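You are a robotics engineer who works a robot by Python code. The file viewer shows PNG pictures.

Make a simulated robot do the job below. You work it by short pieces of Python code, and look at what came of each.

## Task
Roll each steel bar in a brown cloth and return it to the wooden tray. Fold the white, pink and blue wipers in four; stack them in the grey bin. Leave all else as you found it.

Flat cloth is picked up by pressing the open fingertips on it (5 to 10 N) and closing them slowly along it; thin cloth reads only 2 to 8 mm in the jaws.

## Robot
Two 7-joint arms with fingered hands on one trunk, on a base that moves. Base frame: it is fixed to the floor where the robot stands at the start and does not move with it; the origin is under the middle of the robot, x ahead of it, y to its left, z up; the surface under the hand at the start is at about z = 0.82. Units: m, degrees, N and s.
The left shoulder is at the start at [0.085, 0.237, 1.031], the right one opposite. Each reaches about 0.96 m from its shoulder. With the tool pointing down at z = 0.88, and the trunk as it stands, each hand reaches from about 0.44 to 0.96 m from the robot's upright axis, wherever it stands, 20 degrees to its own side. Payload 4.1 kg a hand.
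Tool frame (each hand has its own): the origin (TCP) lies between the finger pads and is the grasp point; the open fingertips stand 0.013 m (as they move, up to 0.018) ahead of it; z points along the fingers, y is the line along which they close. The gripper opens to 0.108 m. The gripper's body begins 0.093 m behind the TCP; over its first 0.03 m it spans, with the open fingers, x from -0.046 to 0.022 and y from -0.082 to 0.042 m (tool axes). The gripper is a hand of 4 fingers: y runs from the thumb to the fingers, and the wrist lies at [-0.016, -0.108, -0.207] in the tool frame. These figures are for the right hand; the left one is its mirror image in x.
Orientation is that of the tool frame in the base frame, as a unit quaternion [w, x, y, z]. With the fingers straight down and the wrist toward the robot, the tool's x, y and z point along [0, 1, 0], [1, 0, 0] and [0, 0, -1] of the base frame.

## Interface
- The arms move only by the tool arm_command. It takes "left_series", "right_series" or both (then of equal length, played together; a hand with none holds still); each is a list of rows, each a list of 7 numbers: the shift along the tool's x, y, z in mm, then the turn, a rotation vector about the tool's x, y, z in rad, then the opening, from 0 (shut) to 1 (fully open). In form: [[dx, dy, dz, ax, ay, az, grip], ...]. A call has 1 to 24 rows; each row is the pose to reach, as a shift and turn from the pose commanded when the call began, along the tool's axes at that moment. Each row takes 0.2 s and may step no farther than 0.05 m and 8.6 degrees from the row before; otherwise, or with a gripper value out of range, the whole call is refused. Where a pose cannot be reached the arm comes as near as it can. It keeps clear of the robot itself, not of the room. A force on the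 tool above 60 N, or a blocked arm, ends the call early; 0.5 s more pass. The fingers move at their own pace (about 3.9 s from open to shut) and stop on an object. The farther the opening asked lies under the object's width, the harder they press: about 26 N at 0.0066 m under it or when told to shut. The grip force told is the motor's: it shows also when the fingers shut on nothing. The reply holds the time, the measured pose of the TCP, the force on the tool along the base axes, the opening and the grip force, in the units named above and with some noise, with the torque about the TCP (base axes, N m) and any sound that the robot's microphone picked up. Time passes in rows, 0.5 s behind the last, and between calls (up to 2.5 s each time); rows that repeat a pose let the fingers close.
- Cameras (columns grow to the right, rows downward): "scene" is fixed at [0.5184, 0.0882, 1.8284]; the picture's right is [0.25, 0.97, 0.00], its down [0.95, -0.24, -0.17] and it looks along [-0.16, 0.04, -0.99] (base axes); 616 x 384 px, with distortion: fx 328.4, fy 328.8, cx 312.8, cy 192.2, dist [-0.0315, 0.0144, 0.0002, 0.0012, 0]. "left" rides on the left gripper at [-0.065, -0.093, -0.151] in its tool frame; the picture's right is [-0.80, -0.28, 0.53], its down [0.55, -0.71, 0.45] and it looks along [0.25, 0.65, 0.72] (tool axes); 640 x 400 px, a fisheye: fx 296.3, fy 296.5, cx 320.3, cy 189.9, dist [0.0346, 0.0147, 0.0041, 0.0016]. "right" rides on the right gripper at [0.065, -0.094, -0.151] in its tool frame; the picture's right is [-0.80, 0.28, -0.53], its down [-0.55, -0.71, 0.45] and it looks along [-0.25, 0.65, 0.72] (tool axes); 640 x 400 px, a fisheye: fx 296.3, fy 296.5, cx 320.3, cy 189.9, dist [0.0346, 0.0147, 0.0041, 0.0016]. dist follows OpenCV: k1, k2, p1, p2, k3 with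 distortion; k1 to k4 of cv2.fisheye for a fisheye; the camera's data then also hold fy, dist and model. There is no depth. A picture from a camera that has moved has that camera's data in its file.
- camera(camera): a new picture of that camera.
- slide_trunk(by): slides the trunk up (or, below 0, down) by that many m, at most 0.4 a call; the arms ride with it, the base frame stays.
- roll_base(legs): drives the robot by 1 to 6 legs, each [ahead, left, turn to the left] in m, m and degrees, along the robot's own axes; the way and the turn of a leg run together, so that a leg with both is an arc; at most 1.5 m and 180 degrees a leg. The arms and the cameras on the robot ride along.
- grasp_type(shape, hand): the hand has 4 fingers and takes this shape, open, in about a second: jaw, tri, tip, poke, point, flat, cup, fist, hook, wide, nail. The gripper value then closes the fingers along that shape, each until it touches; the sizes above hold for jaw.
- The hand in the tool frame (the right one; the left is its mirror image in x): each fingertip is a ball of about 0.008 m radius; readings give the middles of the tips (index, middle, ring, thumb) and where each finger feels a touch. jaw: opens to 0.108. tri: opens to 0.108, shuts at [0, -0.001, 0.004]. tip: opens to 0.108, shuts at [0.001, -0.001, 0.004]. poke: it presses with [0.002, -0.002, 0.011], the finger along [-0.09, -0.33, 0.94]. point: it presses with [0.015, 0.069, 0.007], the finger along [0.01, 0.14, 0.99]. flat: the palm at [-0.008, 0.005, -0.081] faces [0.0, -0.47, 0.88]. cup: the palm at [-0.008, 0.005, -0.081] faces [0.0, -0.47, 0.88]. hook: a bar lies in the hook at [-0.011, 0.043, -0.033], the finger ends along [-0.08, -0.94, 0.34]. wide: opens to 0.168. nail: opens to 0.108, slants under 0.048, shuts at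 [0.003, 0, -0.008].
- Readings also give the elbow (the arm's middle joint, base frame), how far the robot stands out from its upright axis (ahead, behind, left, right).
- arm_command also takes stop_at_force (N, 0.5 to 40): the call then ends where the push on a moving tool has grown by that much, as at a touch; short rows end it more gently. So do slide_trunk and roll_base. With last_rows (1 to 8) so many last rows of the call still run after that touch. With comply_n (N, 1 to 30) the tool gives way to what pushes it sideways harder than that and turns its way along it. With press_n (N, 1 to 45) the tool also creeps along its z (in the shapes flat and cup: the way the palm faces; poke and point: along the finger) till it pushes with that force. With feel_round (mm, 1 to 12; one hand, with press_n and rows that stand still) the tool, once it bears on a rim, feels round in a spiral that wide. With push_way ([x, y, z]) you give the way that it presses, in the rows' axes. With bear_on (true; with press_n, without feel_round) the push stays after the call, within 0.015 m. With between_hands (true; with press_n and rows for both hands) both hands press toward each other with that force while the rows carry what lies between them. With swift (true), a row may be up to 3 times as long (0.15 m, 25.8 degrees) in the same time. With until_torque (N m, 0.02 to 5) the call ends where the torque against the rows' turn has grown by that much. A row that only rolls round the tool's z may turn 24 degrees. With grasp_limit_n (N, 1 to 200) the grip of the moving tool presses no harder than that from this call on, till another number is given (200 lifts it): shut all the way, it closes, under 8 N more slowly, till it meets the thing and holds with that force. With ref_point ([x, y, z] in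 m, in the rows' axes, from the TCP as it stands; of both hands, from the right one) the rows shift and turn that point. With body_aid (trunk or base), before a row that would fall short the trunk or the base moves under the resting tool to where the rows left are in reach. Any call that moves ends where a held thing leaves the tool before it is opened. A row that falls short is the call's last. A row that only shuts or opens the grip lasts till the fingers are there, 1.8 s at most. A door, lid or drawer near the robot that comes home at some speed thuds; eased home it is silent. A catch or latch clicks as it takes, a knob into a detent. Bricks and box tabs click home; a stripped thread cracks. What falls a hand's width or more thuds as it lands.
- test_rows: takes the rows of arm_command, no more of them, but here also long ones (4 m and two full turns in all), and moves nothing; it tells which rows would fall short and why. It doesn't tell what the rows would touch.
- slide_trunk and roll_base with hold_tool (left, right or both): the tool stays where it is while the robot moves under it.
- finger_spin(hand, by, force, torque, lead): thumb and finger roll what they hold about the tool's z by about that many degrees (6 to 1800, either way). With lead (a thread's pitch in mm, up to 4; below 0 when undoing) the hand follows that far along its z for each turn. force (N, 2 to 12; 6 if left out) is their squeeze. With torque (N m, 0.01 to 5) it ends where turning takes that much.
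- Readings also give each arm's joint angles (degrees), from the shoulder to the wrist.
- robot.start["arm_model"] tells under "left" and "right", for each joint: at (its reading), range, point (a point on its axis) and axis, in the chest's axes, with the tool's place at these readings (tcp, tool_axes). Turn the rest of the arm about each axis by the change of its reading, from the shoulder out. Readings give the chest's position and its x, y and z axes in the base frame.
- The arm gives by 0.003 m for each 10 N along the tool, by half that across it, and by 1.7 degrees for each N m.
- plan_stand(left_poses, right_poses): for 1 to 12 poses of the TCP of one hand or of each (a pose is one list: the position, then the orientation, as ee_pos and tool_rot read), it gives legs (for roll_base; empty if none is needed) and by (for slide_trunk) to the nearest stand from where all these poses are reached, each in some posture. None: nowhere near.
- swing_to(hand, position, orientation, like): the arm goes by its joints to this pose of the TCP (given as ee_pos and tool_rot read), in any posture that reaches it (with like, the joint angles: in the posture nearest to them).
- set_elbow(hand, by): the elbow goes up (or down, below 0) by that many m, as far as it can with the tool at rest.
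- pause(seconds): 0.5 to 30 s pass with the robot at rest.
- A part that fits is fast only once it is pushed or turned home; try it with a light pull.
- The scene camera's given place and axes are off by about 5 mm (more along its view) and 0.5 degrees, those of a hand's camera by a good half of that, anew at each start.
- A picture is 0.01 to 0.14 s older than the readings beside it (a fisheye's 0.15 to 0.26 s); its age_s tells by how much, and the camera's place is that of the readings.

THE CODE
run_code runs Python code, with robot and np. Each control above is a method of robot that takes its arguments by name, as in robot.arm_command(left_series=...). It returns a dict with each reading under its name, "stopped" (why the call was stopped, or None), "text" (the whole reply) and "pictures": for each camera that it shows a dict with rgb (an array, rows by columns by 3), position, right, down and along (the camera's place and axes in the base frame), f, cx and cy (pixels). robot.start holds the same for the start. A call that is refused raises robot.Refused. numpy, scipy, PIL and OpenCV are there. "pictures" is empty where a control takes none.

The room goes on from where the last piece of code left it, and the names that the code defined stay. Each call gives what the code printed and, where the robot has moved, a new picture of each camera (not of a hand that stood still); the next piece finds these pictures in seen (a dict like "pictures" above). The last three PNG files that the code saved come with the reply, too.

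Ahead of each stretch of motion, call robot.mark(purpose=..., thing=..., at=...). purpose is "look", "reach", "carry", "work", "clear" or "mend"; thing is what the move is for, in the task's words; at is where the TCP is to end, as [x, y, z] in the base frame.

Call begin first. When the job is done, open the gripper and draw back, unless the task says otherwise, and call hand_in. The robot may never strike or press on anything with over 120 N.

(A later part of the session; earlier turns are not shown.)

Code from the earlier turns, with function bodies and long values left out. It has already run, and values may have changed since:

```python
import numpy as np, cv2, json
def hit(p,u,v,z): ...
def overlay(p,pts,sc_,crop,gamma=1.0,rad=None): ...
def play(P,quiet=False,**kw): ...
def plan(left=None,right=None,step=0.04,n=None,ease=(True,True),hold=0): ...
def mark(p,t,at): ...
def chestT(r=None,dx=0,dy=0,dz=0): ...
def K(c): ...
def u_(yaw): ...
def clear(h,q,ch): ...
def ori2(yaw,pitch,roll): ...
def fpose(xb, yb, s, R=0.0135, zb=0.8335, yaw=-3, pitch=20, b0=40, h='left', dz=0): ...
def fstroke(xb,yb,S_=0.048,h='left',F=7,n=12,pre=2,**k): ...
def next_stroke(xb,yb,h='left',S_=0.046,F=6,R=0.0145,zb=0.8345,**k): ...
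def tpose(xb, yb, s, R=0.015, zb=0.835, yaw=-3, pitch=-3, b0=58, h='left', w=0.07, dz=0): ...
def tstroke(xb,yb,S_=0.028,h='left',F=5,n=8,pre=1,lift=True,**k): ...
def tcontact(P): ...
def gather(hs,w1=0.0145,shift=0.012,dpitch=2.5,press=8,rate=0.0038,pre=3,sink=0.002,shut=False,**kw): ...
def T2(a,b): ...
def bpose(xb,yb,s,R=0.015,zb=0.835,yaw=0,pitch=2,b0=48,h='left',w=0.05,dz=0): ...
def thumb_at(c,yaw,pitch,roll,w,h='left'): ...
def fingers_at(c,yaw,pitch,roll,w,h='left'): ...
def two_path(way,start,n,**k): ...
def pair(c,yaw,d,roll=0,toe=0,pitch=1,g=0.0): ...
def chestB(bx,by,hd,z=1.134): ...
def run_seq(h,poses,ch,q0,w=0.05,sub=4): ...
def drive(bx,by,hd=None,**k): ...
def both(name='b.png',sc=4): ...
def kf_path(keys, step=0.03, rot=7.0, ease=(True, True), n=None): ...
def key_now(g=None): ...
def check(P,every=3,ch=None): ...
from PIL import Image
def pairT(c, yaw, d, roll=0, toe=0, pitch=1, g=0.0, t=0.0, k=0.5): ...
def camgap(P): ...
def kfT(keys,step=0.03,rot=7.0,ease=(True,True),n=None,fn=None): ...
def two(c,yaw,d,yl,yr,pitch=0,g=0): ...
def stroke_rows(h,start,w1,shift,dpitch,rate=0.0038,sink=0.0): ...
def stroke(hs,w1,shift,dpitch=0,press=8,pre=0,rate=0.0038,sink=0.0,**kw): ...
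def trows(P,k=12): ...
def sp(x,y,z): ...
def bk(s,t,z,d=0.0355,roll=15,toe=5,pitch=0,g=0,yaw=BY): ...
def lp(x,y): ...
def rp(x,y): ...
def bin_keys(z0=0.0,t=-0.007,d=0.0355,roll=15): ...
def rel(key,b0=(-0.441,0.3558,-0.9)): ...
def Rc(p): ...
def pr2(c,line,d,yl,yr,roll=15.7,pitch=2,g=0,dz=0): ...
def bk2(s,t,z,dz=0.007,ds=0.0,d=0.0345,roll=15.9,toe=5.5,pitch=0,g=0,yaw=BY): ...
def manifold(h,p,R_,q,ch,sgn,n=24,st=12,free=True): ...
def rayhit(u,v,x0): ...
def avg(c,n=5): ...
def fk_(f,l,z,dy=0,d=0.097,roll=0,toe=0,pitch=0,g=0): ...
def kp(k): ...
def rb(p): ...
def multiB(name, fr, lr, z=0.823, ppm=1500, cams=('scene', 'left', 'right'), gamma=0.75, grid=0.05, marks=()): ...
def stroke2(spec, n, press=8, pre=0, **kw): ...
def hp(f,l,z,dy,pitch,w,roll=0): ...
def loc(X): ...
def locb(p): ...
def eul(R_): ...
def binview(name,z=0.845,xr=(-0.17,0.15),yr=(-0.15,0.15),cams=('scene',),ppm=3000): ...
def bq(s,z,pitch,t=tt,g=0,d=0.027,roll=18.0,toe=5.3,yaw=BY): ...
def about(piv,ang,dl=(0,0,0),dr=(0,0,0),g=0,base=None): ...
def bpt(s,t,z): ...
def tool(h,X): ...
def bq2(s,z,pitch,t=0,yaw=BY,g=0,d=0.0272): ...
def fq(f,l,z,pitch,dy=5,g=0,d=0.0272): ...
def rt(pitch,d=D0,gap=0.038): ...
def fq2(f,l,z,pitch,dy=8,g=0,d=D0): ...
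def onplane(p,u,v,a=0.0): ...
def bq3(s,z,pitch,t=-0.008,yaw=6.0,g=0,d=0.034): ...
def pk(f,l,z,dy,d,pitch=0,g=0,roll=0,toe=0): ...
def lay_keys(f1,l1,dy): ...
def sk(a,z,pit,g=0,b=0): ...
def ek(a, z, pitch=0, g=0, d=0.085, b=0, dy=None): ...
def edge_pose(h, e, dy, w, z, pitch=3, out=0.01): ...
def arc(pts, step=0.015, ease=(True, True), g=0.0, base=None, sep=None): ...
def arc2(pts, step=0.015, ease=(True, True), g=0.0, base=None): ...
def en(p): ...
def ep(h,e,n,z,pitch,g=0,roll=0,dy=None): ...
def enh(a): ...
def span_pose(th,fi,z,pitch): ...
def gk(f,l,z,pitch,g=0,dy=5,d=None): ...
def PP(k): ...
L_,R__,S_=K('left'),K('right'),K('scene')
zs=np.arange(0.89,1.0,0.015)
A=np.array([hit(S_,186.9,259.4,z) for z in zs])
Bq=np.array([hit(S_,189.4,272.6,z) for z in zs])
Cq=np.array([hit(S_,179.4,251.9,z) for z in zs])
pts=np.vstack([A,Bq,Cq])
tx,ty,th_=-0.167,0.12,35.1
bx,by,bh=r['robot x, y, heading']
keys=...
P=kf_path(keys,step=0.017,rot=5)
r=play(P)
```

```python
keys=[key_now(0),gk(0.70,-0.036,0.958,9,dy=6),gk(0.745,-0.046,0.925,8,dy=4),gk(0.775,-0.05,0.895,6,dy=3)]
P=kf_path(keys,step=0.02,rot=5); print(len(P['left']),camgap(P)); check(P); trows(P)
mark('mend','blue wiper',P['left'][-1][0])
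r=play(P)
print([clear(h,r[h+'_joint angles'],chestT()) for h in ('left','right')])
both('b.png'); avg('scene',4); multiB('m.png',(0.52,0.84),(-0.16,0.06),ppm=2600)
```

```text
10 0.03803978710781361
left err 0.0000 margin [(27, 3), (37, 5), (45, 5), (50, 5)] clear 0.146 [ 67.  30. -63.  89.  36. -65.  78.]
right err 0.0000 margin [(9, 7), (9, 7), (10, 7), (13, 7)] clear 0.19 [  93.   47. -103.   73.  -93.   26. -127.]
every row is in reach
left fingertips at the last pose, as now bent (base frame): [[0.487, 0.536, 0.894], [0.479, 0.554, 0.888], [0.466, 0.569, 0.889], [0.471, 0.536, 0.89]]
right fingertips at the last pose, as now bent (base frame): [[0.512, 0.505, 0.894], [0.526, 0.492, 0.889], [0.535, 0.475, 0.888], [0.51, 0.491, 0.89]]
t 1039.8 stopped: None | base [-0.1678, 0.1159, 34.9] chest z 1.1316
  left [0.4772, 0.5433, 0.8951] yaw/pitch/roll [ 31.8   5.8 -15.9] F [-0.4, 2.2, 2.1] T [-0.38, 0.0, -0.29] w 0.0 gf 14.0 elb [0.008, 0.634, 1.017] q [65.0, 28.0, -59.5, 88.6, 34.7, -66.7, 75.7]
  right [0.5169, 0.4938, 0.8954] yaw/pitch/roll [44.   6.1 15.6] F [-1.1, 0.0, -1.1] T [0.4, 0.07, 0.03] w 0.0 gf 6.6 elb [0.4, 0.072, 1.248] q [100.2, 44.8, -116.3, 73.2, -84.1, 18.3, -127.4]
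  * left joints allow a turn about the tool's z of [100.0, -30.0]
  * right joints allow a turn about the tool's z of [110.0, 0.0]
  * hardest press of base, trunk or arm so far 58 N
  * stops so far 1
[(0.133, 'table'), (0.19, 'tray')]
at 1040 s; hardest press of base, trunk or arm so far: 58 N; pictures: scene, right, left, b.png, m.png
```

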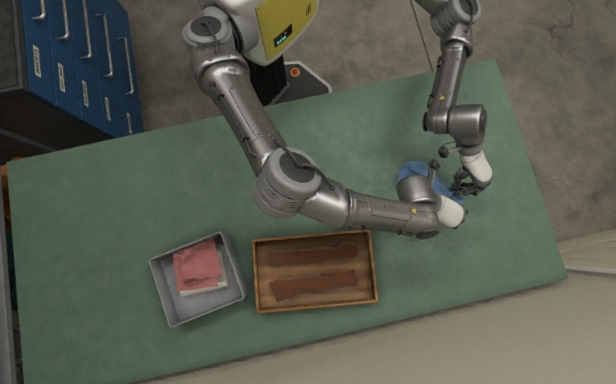

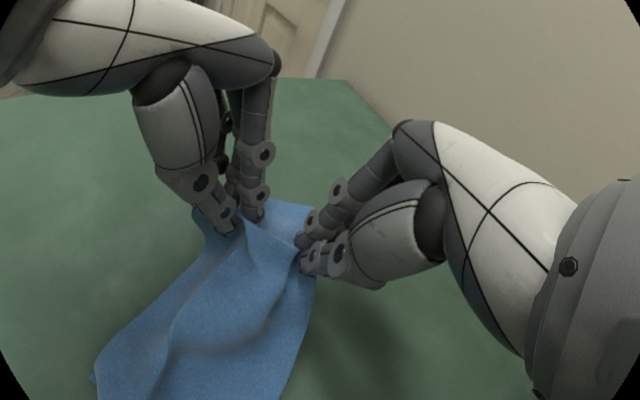

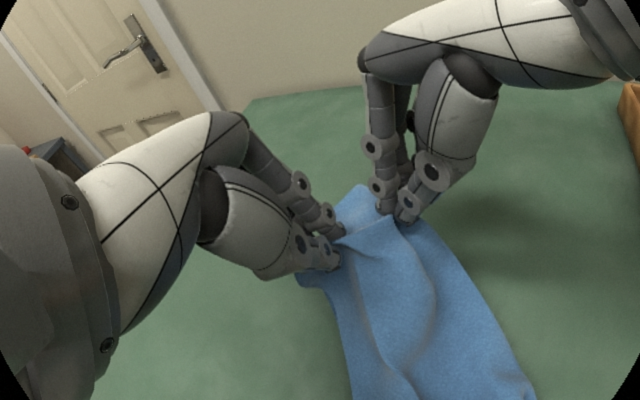

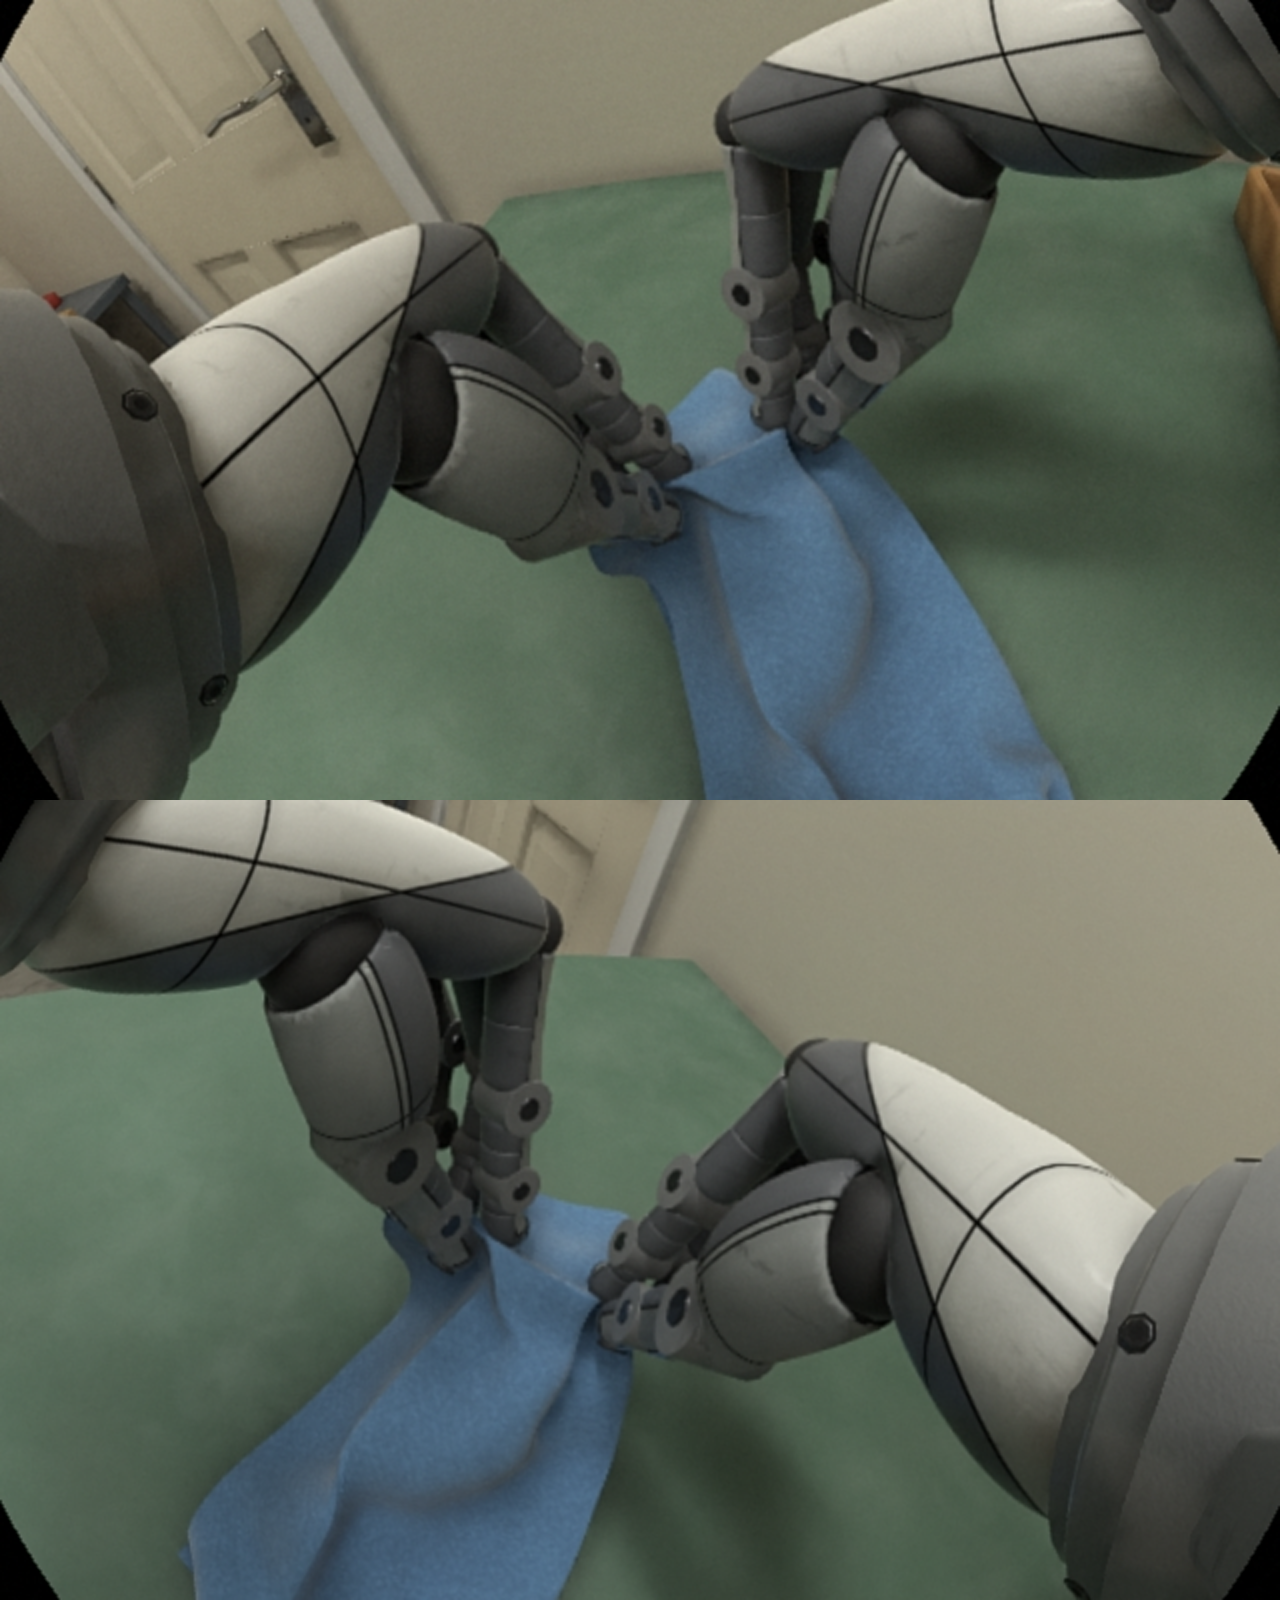

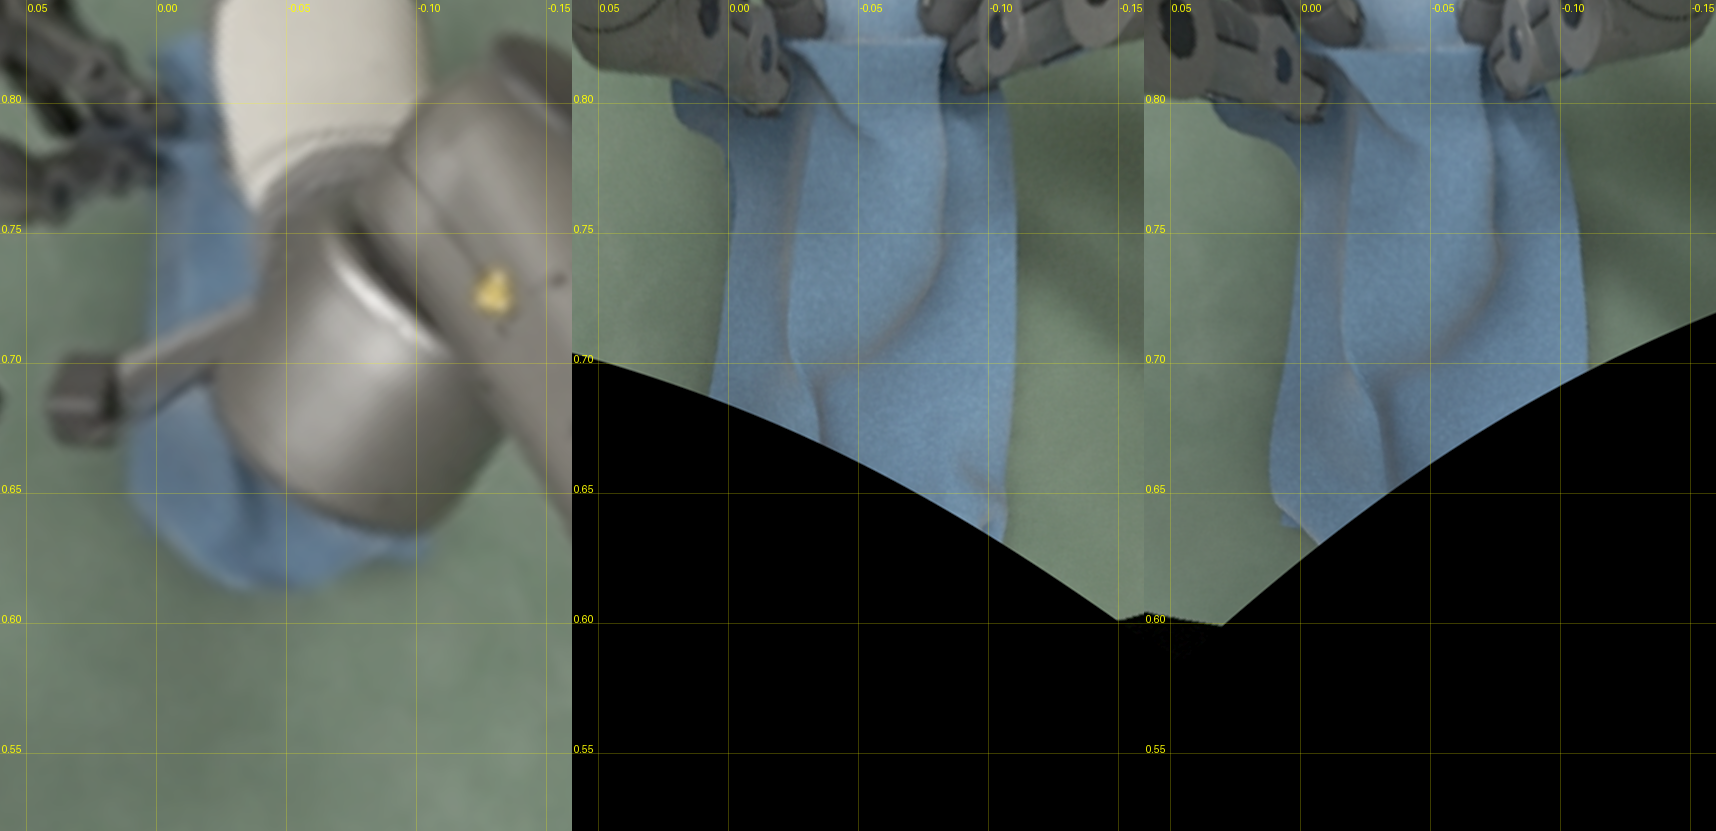

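```python
def opening(W,h,p,R_,w0,w1,shift,n,lift=0.035,dw=0.008):
    u=R_[:,1]*[1,1,0]; u/=np.linalg.norm(u)
    W+=[(p+u*shift*s,R_,(w0+(w1-w0)*s)/0.108) for s in np.arange(1,n+1)/n]
    W+=[(p+u*shift+[0,0,lift*a],R_,(w1+dw*b)/0.108) for a,b in [(0.08,0.4),(0.3,0.85),(0.62,1),(0.88,1),(1,1)]]
P=kf_path([key_now(0),gk(0.783,-0.05,0.865,4,dy=2),gk(0.786,-0.05,0.845,3.5,dy=2),gk(0.786,-0.05,0.8355,3,dy=2)],step=0.018,rot=5)
for h in P: opening(P[h],h,P[h][-1][0],P[h][-1][1],0.004,0.044,0.018,9)
print(len(P['left']),camgap(P)); trows(P); check(P)
mark('mend','blue wiper',P['left'][-1][0])
r=play(P,grasp_limit_n=200)
both('b.png'); avg('scene',4); multiB('m.png',(0.56,0.90),(-0.16,0.06),ppm=2600)
```

```text
19 0.03504094286859541
every row is in reach
left fingertips at the last pose, as now bent (base frame): [[0.512, 0.551, 0.869], [0.504, 0.57, 0.863], [0.491, 0.585, 0.864], [0.495, 0.552, 0.865]]
right fingertips at the last pose, as now bent (base frame): [[0.534, 0.523, 0.869], [0.549, 0.51, 0.864], [0.556, 0.493, 0.864], [0.532, 0.509, 0.867]]
left err 0.0000 margin [(50, 1), (48, 7), (47, 7), (47, 7), (46, 7), (47, 1), (49, 1)] clear 0.115 [ 67.  26. -61.  78.  41. -61.  69.]
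right err 0.0000 margin [(9, 7), (12, 7), (14, 7), (16, 7), (18, 7), (20, 7), (22, 7)] clear 0.151 [  84.   42.  -89.   62.  -91.   34. -141.]
t 1044.1 stopped: None | base [-0.1678, 0.1159, 34.9] chest z 1.1317
  left [0.5028, 0.5596, 0.87] yaw/pitch/roll [ 30.9   3.2 -15.6] F [-0.8, 3.8, -0.6] T [-0.48, -0.23, -0.45] w 0.0526 gf 0.1 elb [0.026, 0.619, 1.021] q [66.8, 24.9, -60.3, 77.8, 39.9, -61.2, 69.1]
  right [0.5391, 0.5121, 0.8708] yaw/pitch/roll [42.9  3.  15.6] F [0.2, 0.3, -1.9] T [0.09, 0.17, -0.1] w 0.052 gf 0.1 elb [0.407, 0.085, 1.195] q [92.0, 41.6, -107.7, 62.3, -75.4, 24.1, -143.0]
  * left joints allow a turn about the tool's z of [80.0, -30.0]
  * right joints allow a turn about the tool's z of [90.0, -10.0]
  * hardest press of base, trunk or arm so far 58 N
  * stops so far 1
at 1044 s; hardest press of base, trunk or arm so far: 58 N; pictures: scene, right, left, b.png, m.png
```

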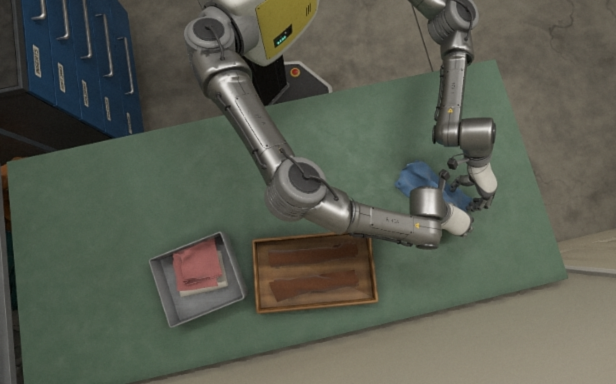

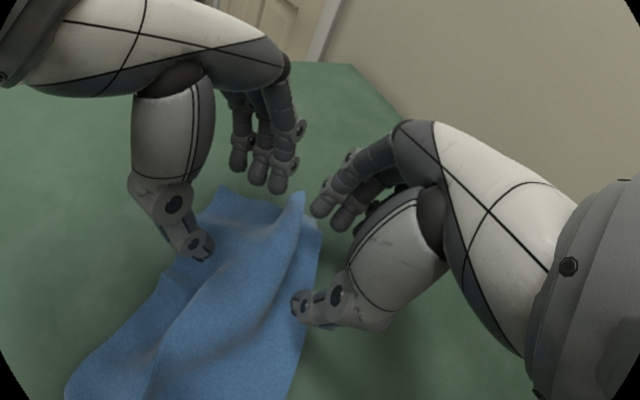

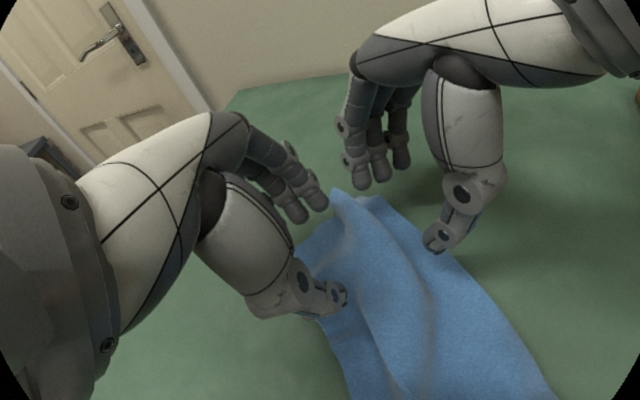

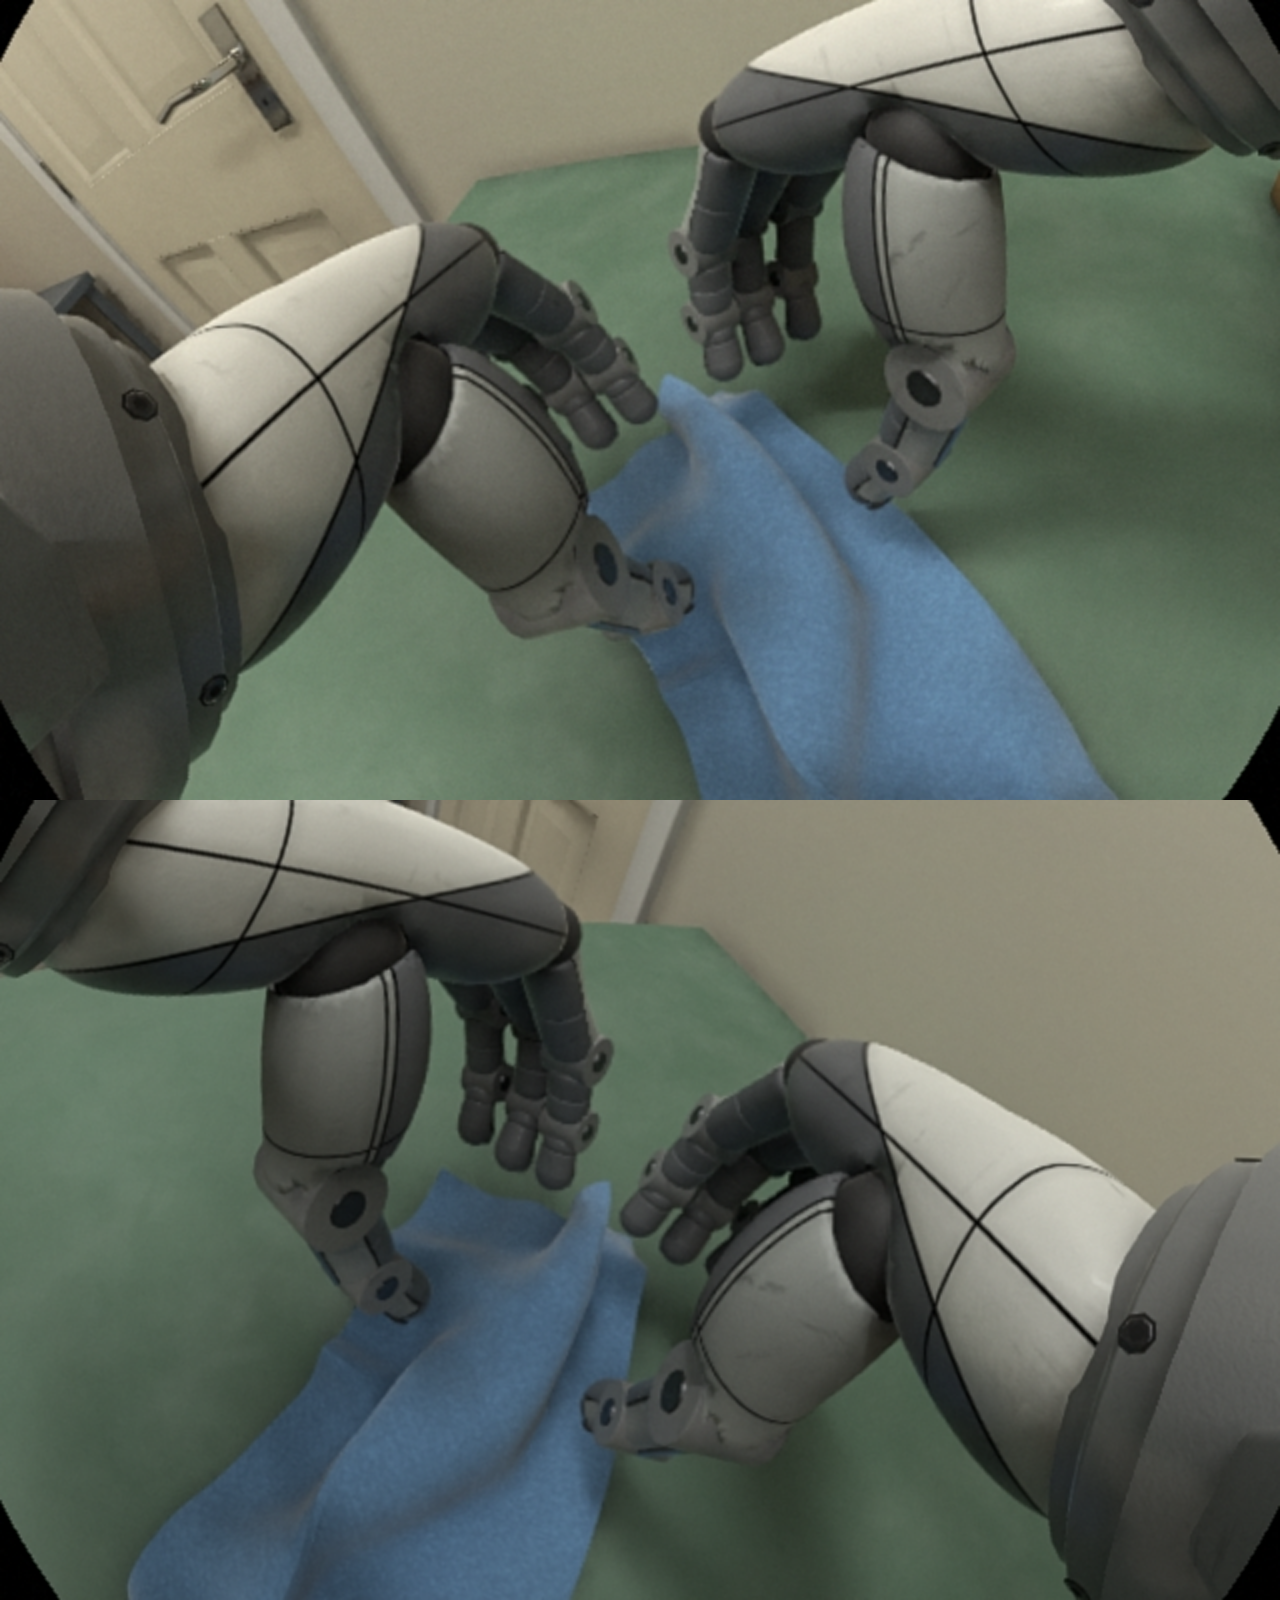

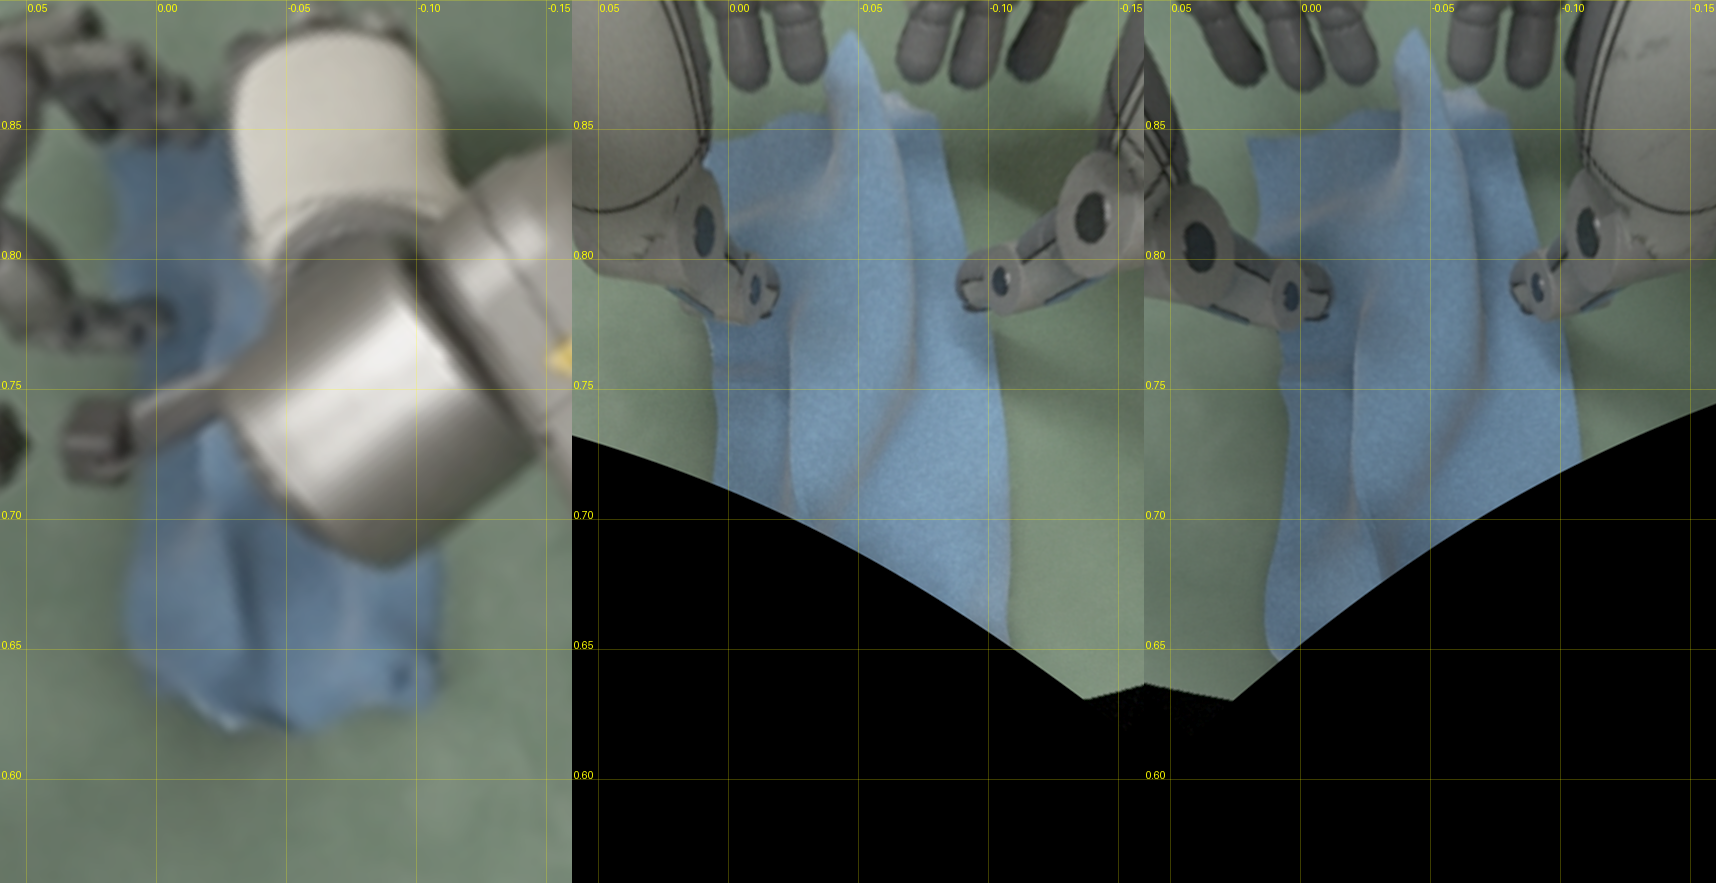

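```python
k0=key_now(0.48)
m0=PP([*(np.array(k0[:3])+[0,0,0.025]-u_(bh)*0.02),*k0[3:]])
m1=PP(fk_(0.73,-0.045,0.905,-16,0.05,13,5,3,0.44)); m2=PP(fk_(0.675,-0.035,0.90,-52,0.078,4,2,3,0.40))
Lh=hp(0.733,-0.022,0.888,-84,3,0.038); Rh=hp(0.568,-0.035,0.888,-82,3,0.038)
P=plan(left=[m0[0],m1[0],m2[0],Lh],right=[m0[1],m1[1],m2[1],Rh],step=0.04)
print(len(P['left']),camgap(P)); trows(P); check(P)
```

```text
16 0.033897834694496164
every row is in reach
left fingertips at the last pose, as now bent (base frame): [[0.461, 0.486, 0.886], [0.476, 0.498, 0.886], [0.49, 0.509, 0.89], [0.427, 0.544, 0.883]]
right fingertips at the last pose, as now bent (base frame): [[0.348, 0.394, 0.886], [0.334, 0.381, 0.886], [0.321, 0.369, 0.89], [0.293, 0.436, 0.883]]
left err 0.0000 margin [(50, 5), (46, 7), (43, 7), (42, 7), (47, 7), (51, 5)] clear 0.142 [ 74.  29. -57.  72.  96. -64. -34.]
right err 0.0000 margin [(12, 7), (31, 2), (38, 5), (26, 5), (19, 5), (20, 5)] clear 0.191 [ 109.   21. -110.   81.  -80.   95.  -25.]
at 1044 s; hardest press of base, trunk or arm so far: 58 N; pictures: scene
```

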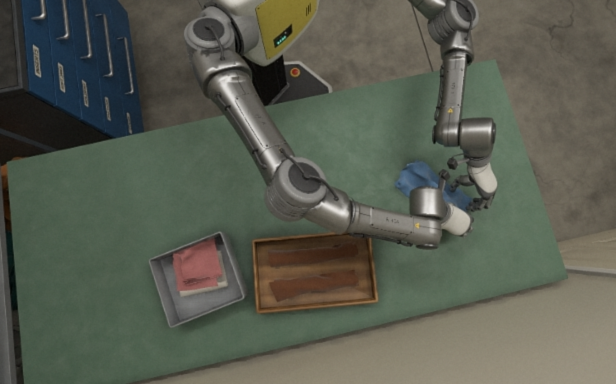

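```python
mark('reach','blue wiper',Lh[0]+[0.05,0.08,0])
r=play(P,quiet=True)
r=drive(-0.118,0.196,34.9); bx,by,bh=r['robot x, y, heading']
print([rb(r[h+'_ee_pos']) for h in ('left','right')],[clear(h,r[h+'_joint angles'],chestT()) for h in ('left','right')])
both('b.png'); avg('scene',6); multiB('m.png',(0.49,0.81),(-0.20,0.03),ppm=2600)
```

```text
t 1050.8 stopped: None | base [-0.1195, 0.1962, 35.3] chest z 1.1325
  left [0.4949, 0.5964, 0.8884] yaw/pitch/roll [-49.    3.1   0.1] F [-0.6, 1.7, -0.3] T [-0.29, -0.23, 0.04] w 0.0383 gf 0.0 elb [0.085, 0.718, 1.139] q [83.5, 32.1, -74.8, 71.0, 112.5, -52.4, -37.9]
  right [0.3679, 0.492, 0.8884] yaw/pitch/roll [-47.2   2.9   0.1] F [-1.4, 0.8, -1.0] T [-0.23, -0.2, 0.13] w 0.0386 gf 0.1 elb [0.347, 0.309, 1.291] q [113.6, 19.3, -118.0, 81.1, -73.8, 88.5, -26.5]
  * hardest press of base, trunk or arm so far 58 N
  * stops so far 1
[array([ 0.733, -0.028,  0.888]), array([ 0.569, -0.04 ,  0.888])] [(0.192, 'table'), (0.193, 'table')]
at 1051 s; hardest press of base, trunk or arm so far: 58 N; pictures: scene, right, left, b.png, m.png
```

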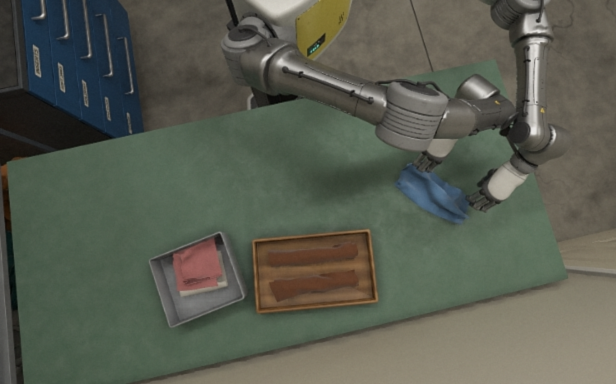

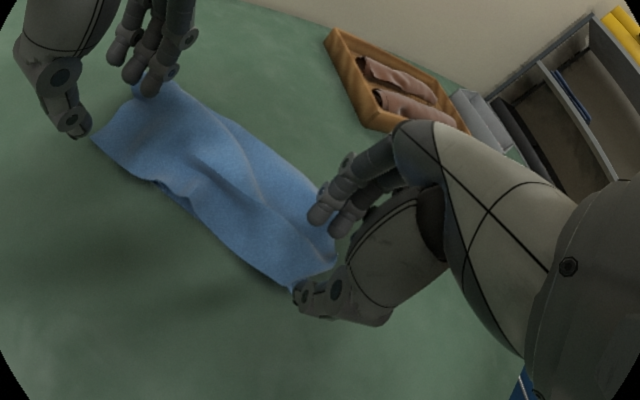

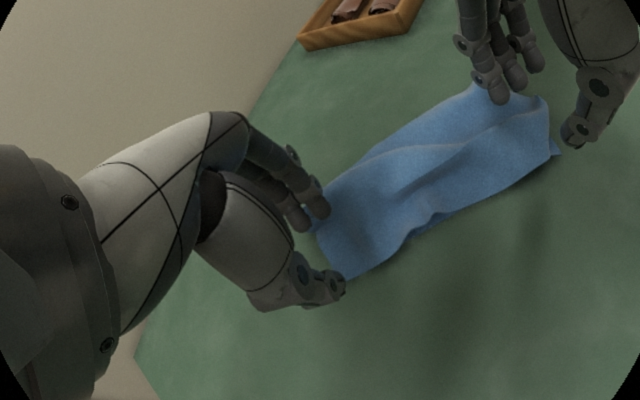

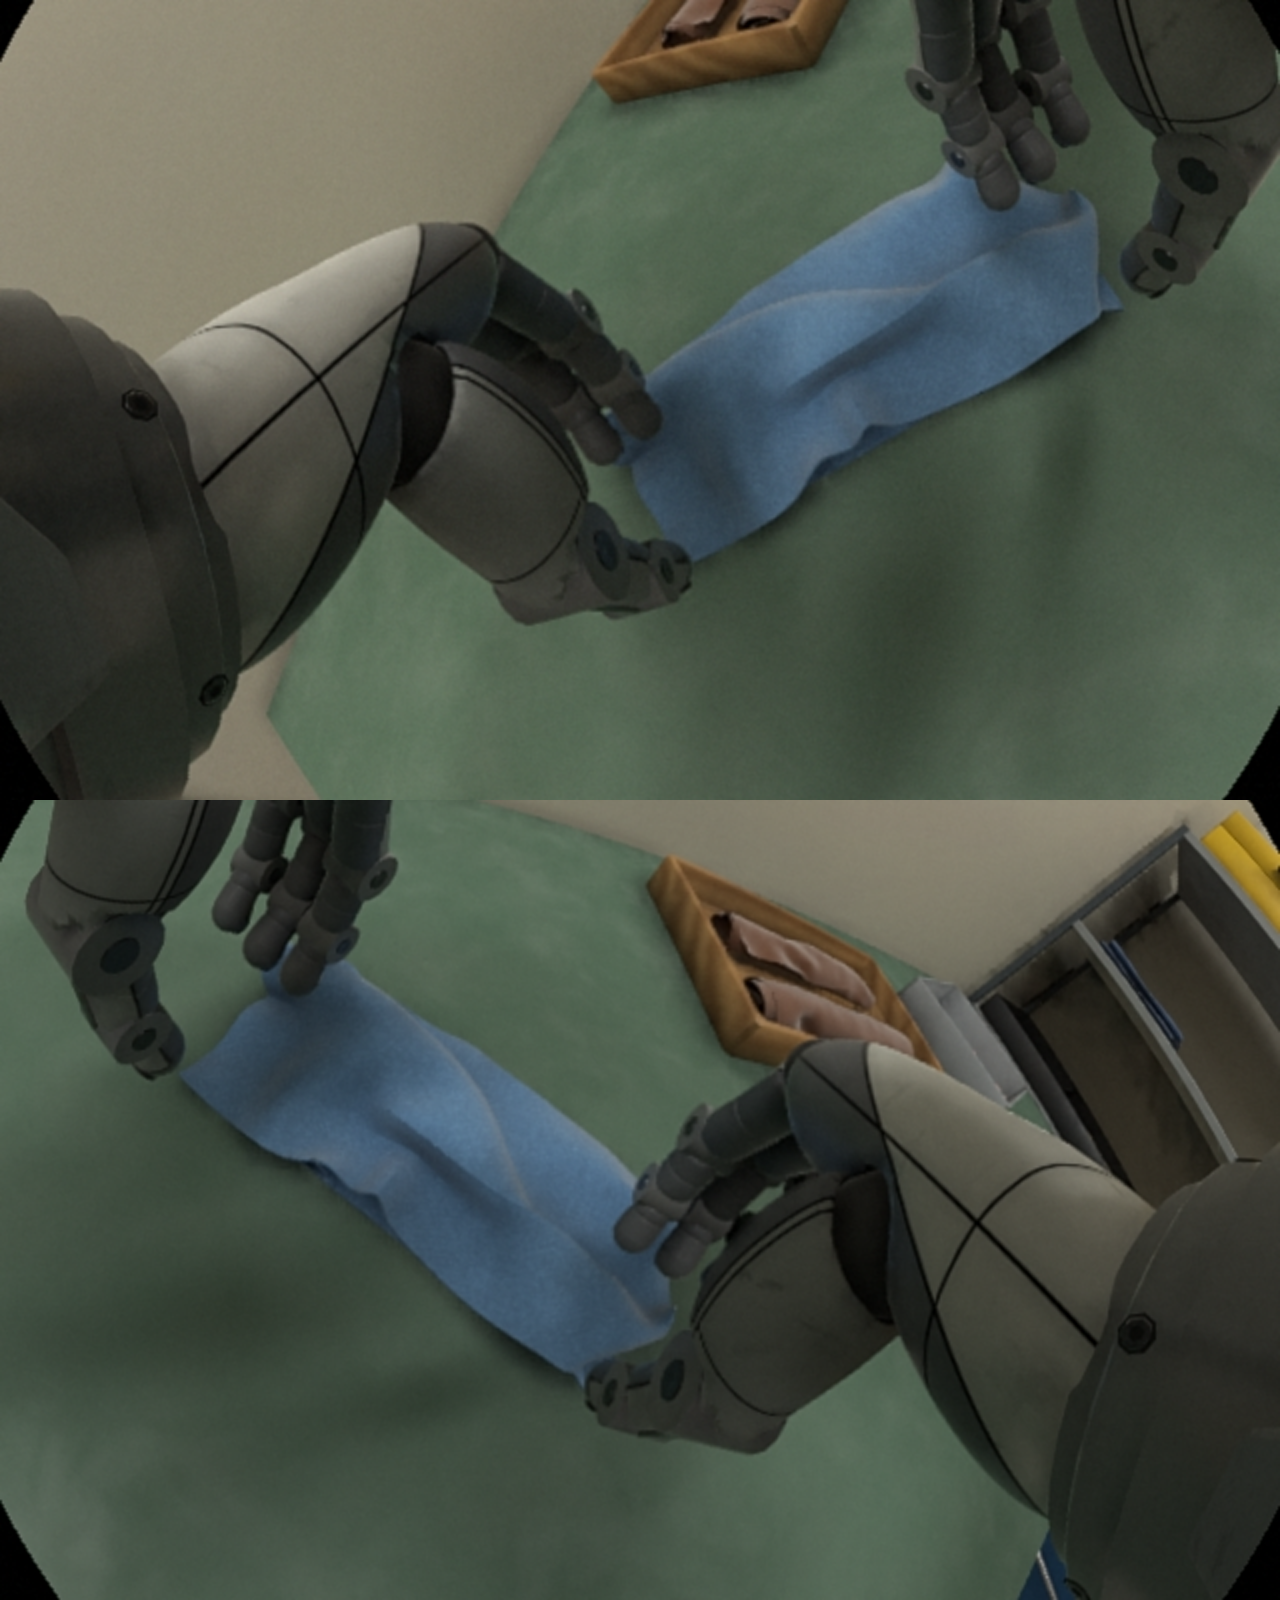

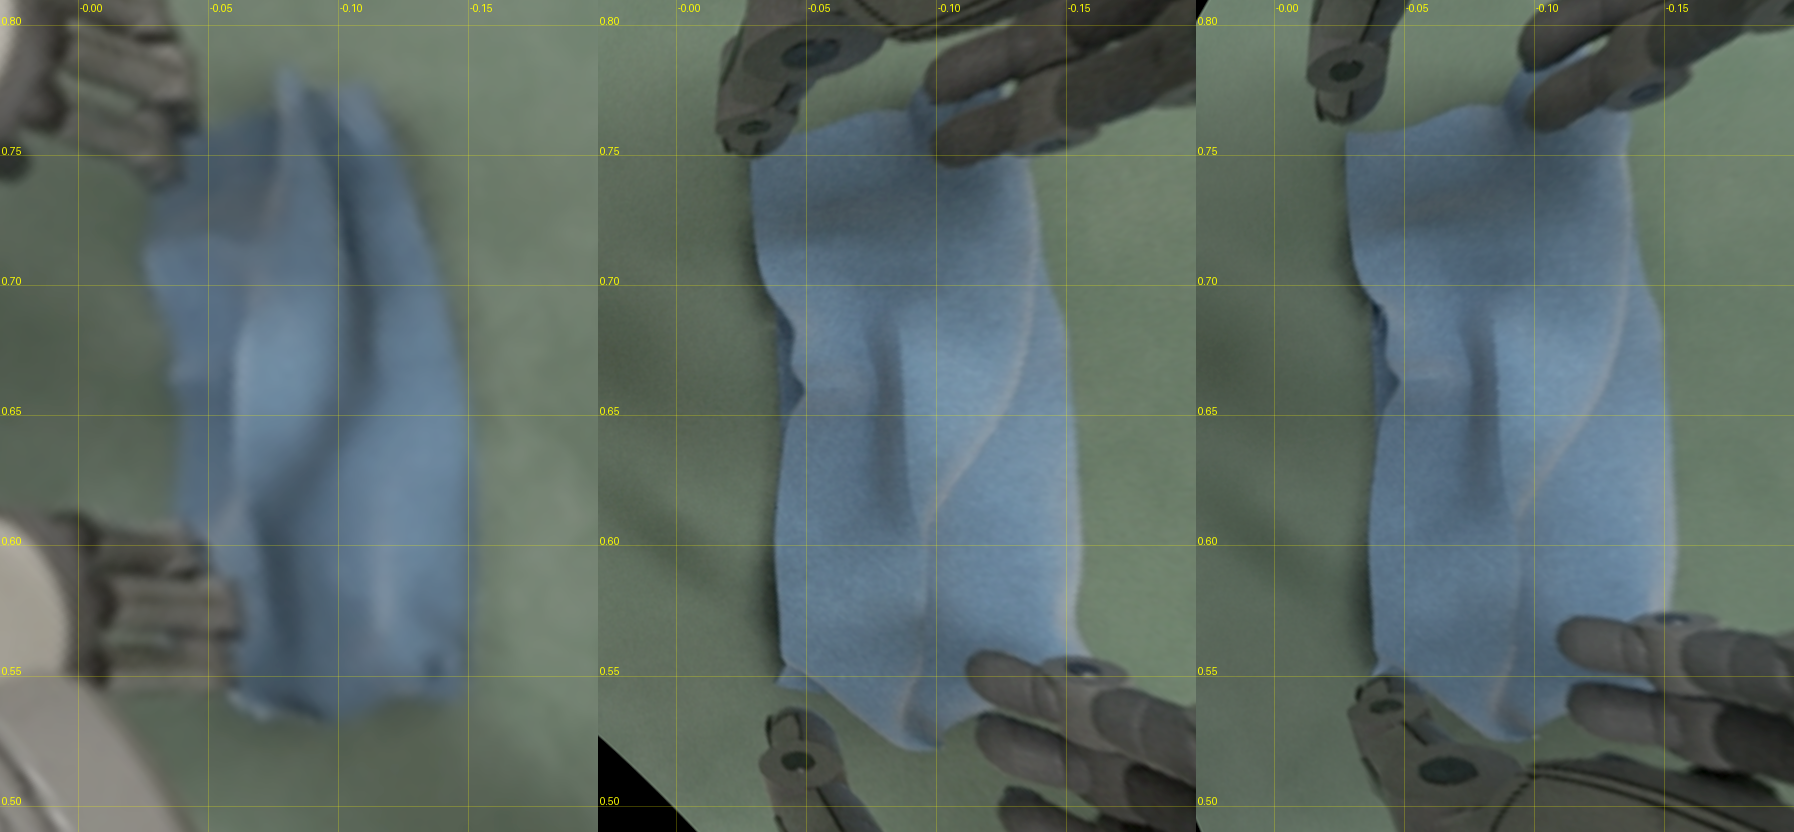

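```python
avg('left',8); avg('right',8); L_,R__=K('left'),K('right')
Image.fromarray(np.vstack([enh(overlay(L_,[],6,(300,70,580,300),0.9))])).save('z.png')
Image.fromarray(np.vstack([enh(overlay(R__,[],6,(75,70,355,310),0.9))])).save('z2.png')
```

```text
at 1051 s; hardest press of base, trunk or arm so far: 58 N; pictures: z.png, z2.png
```

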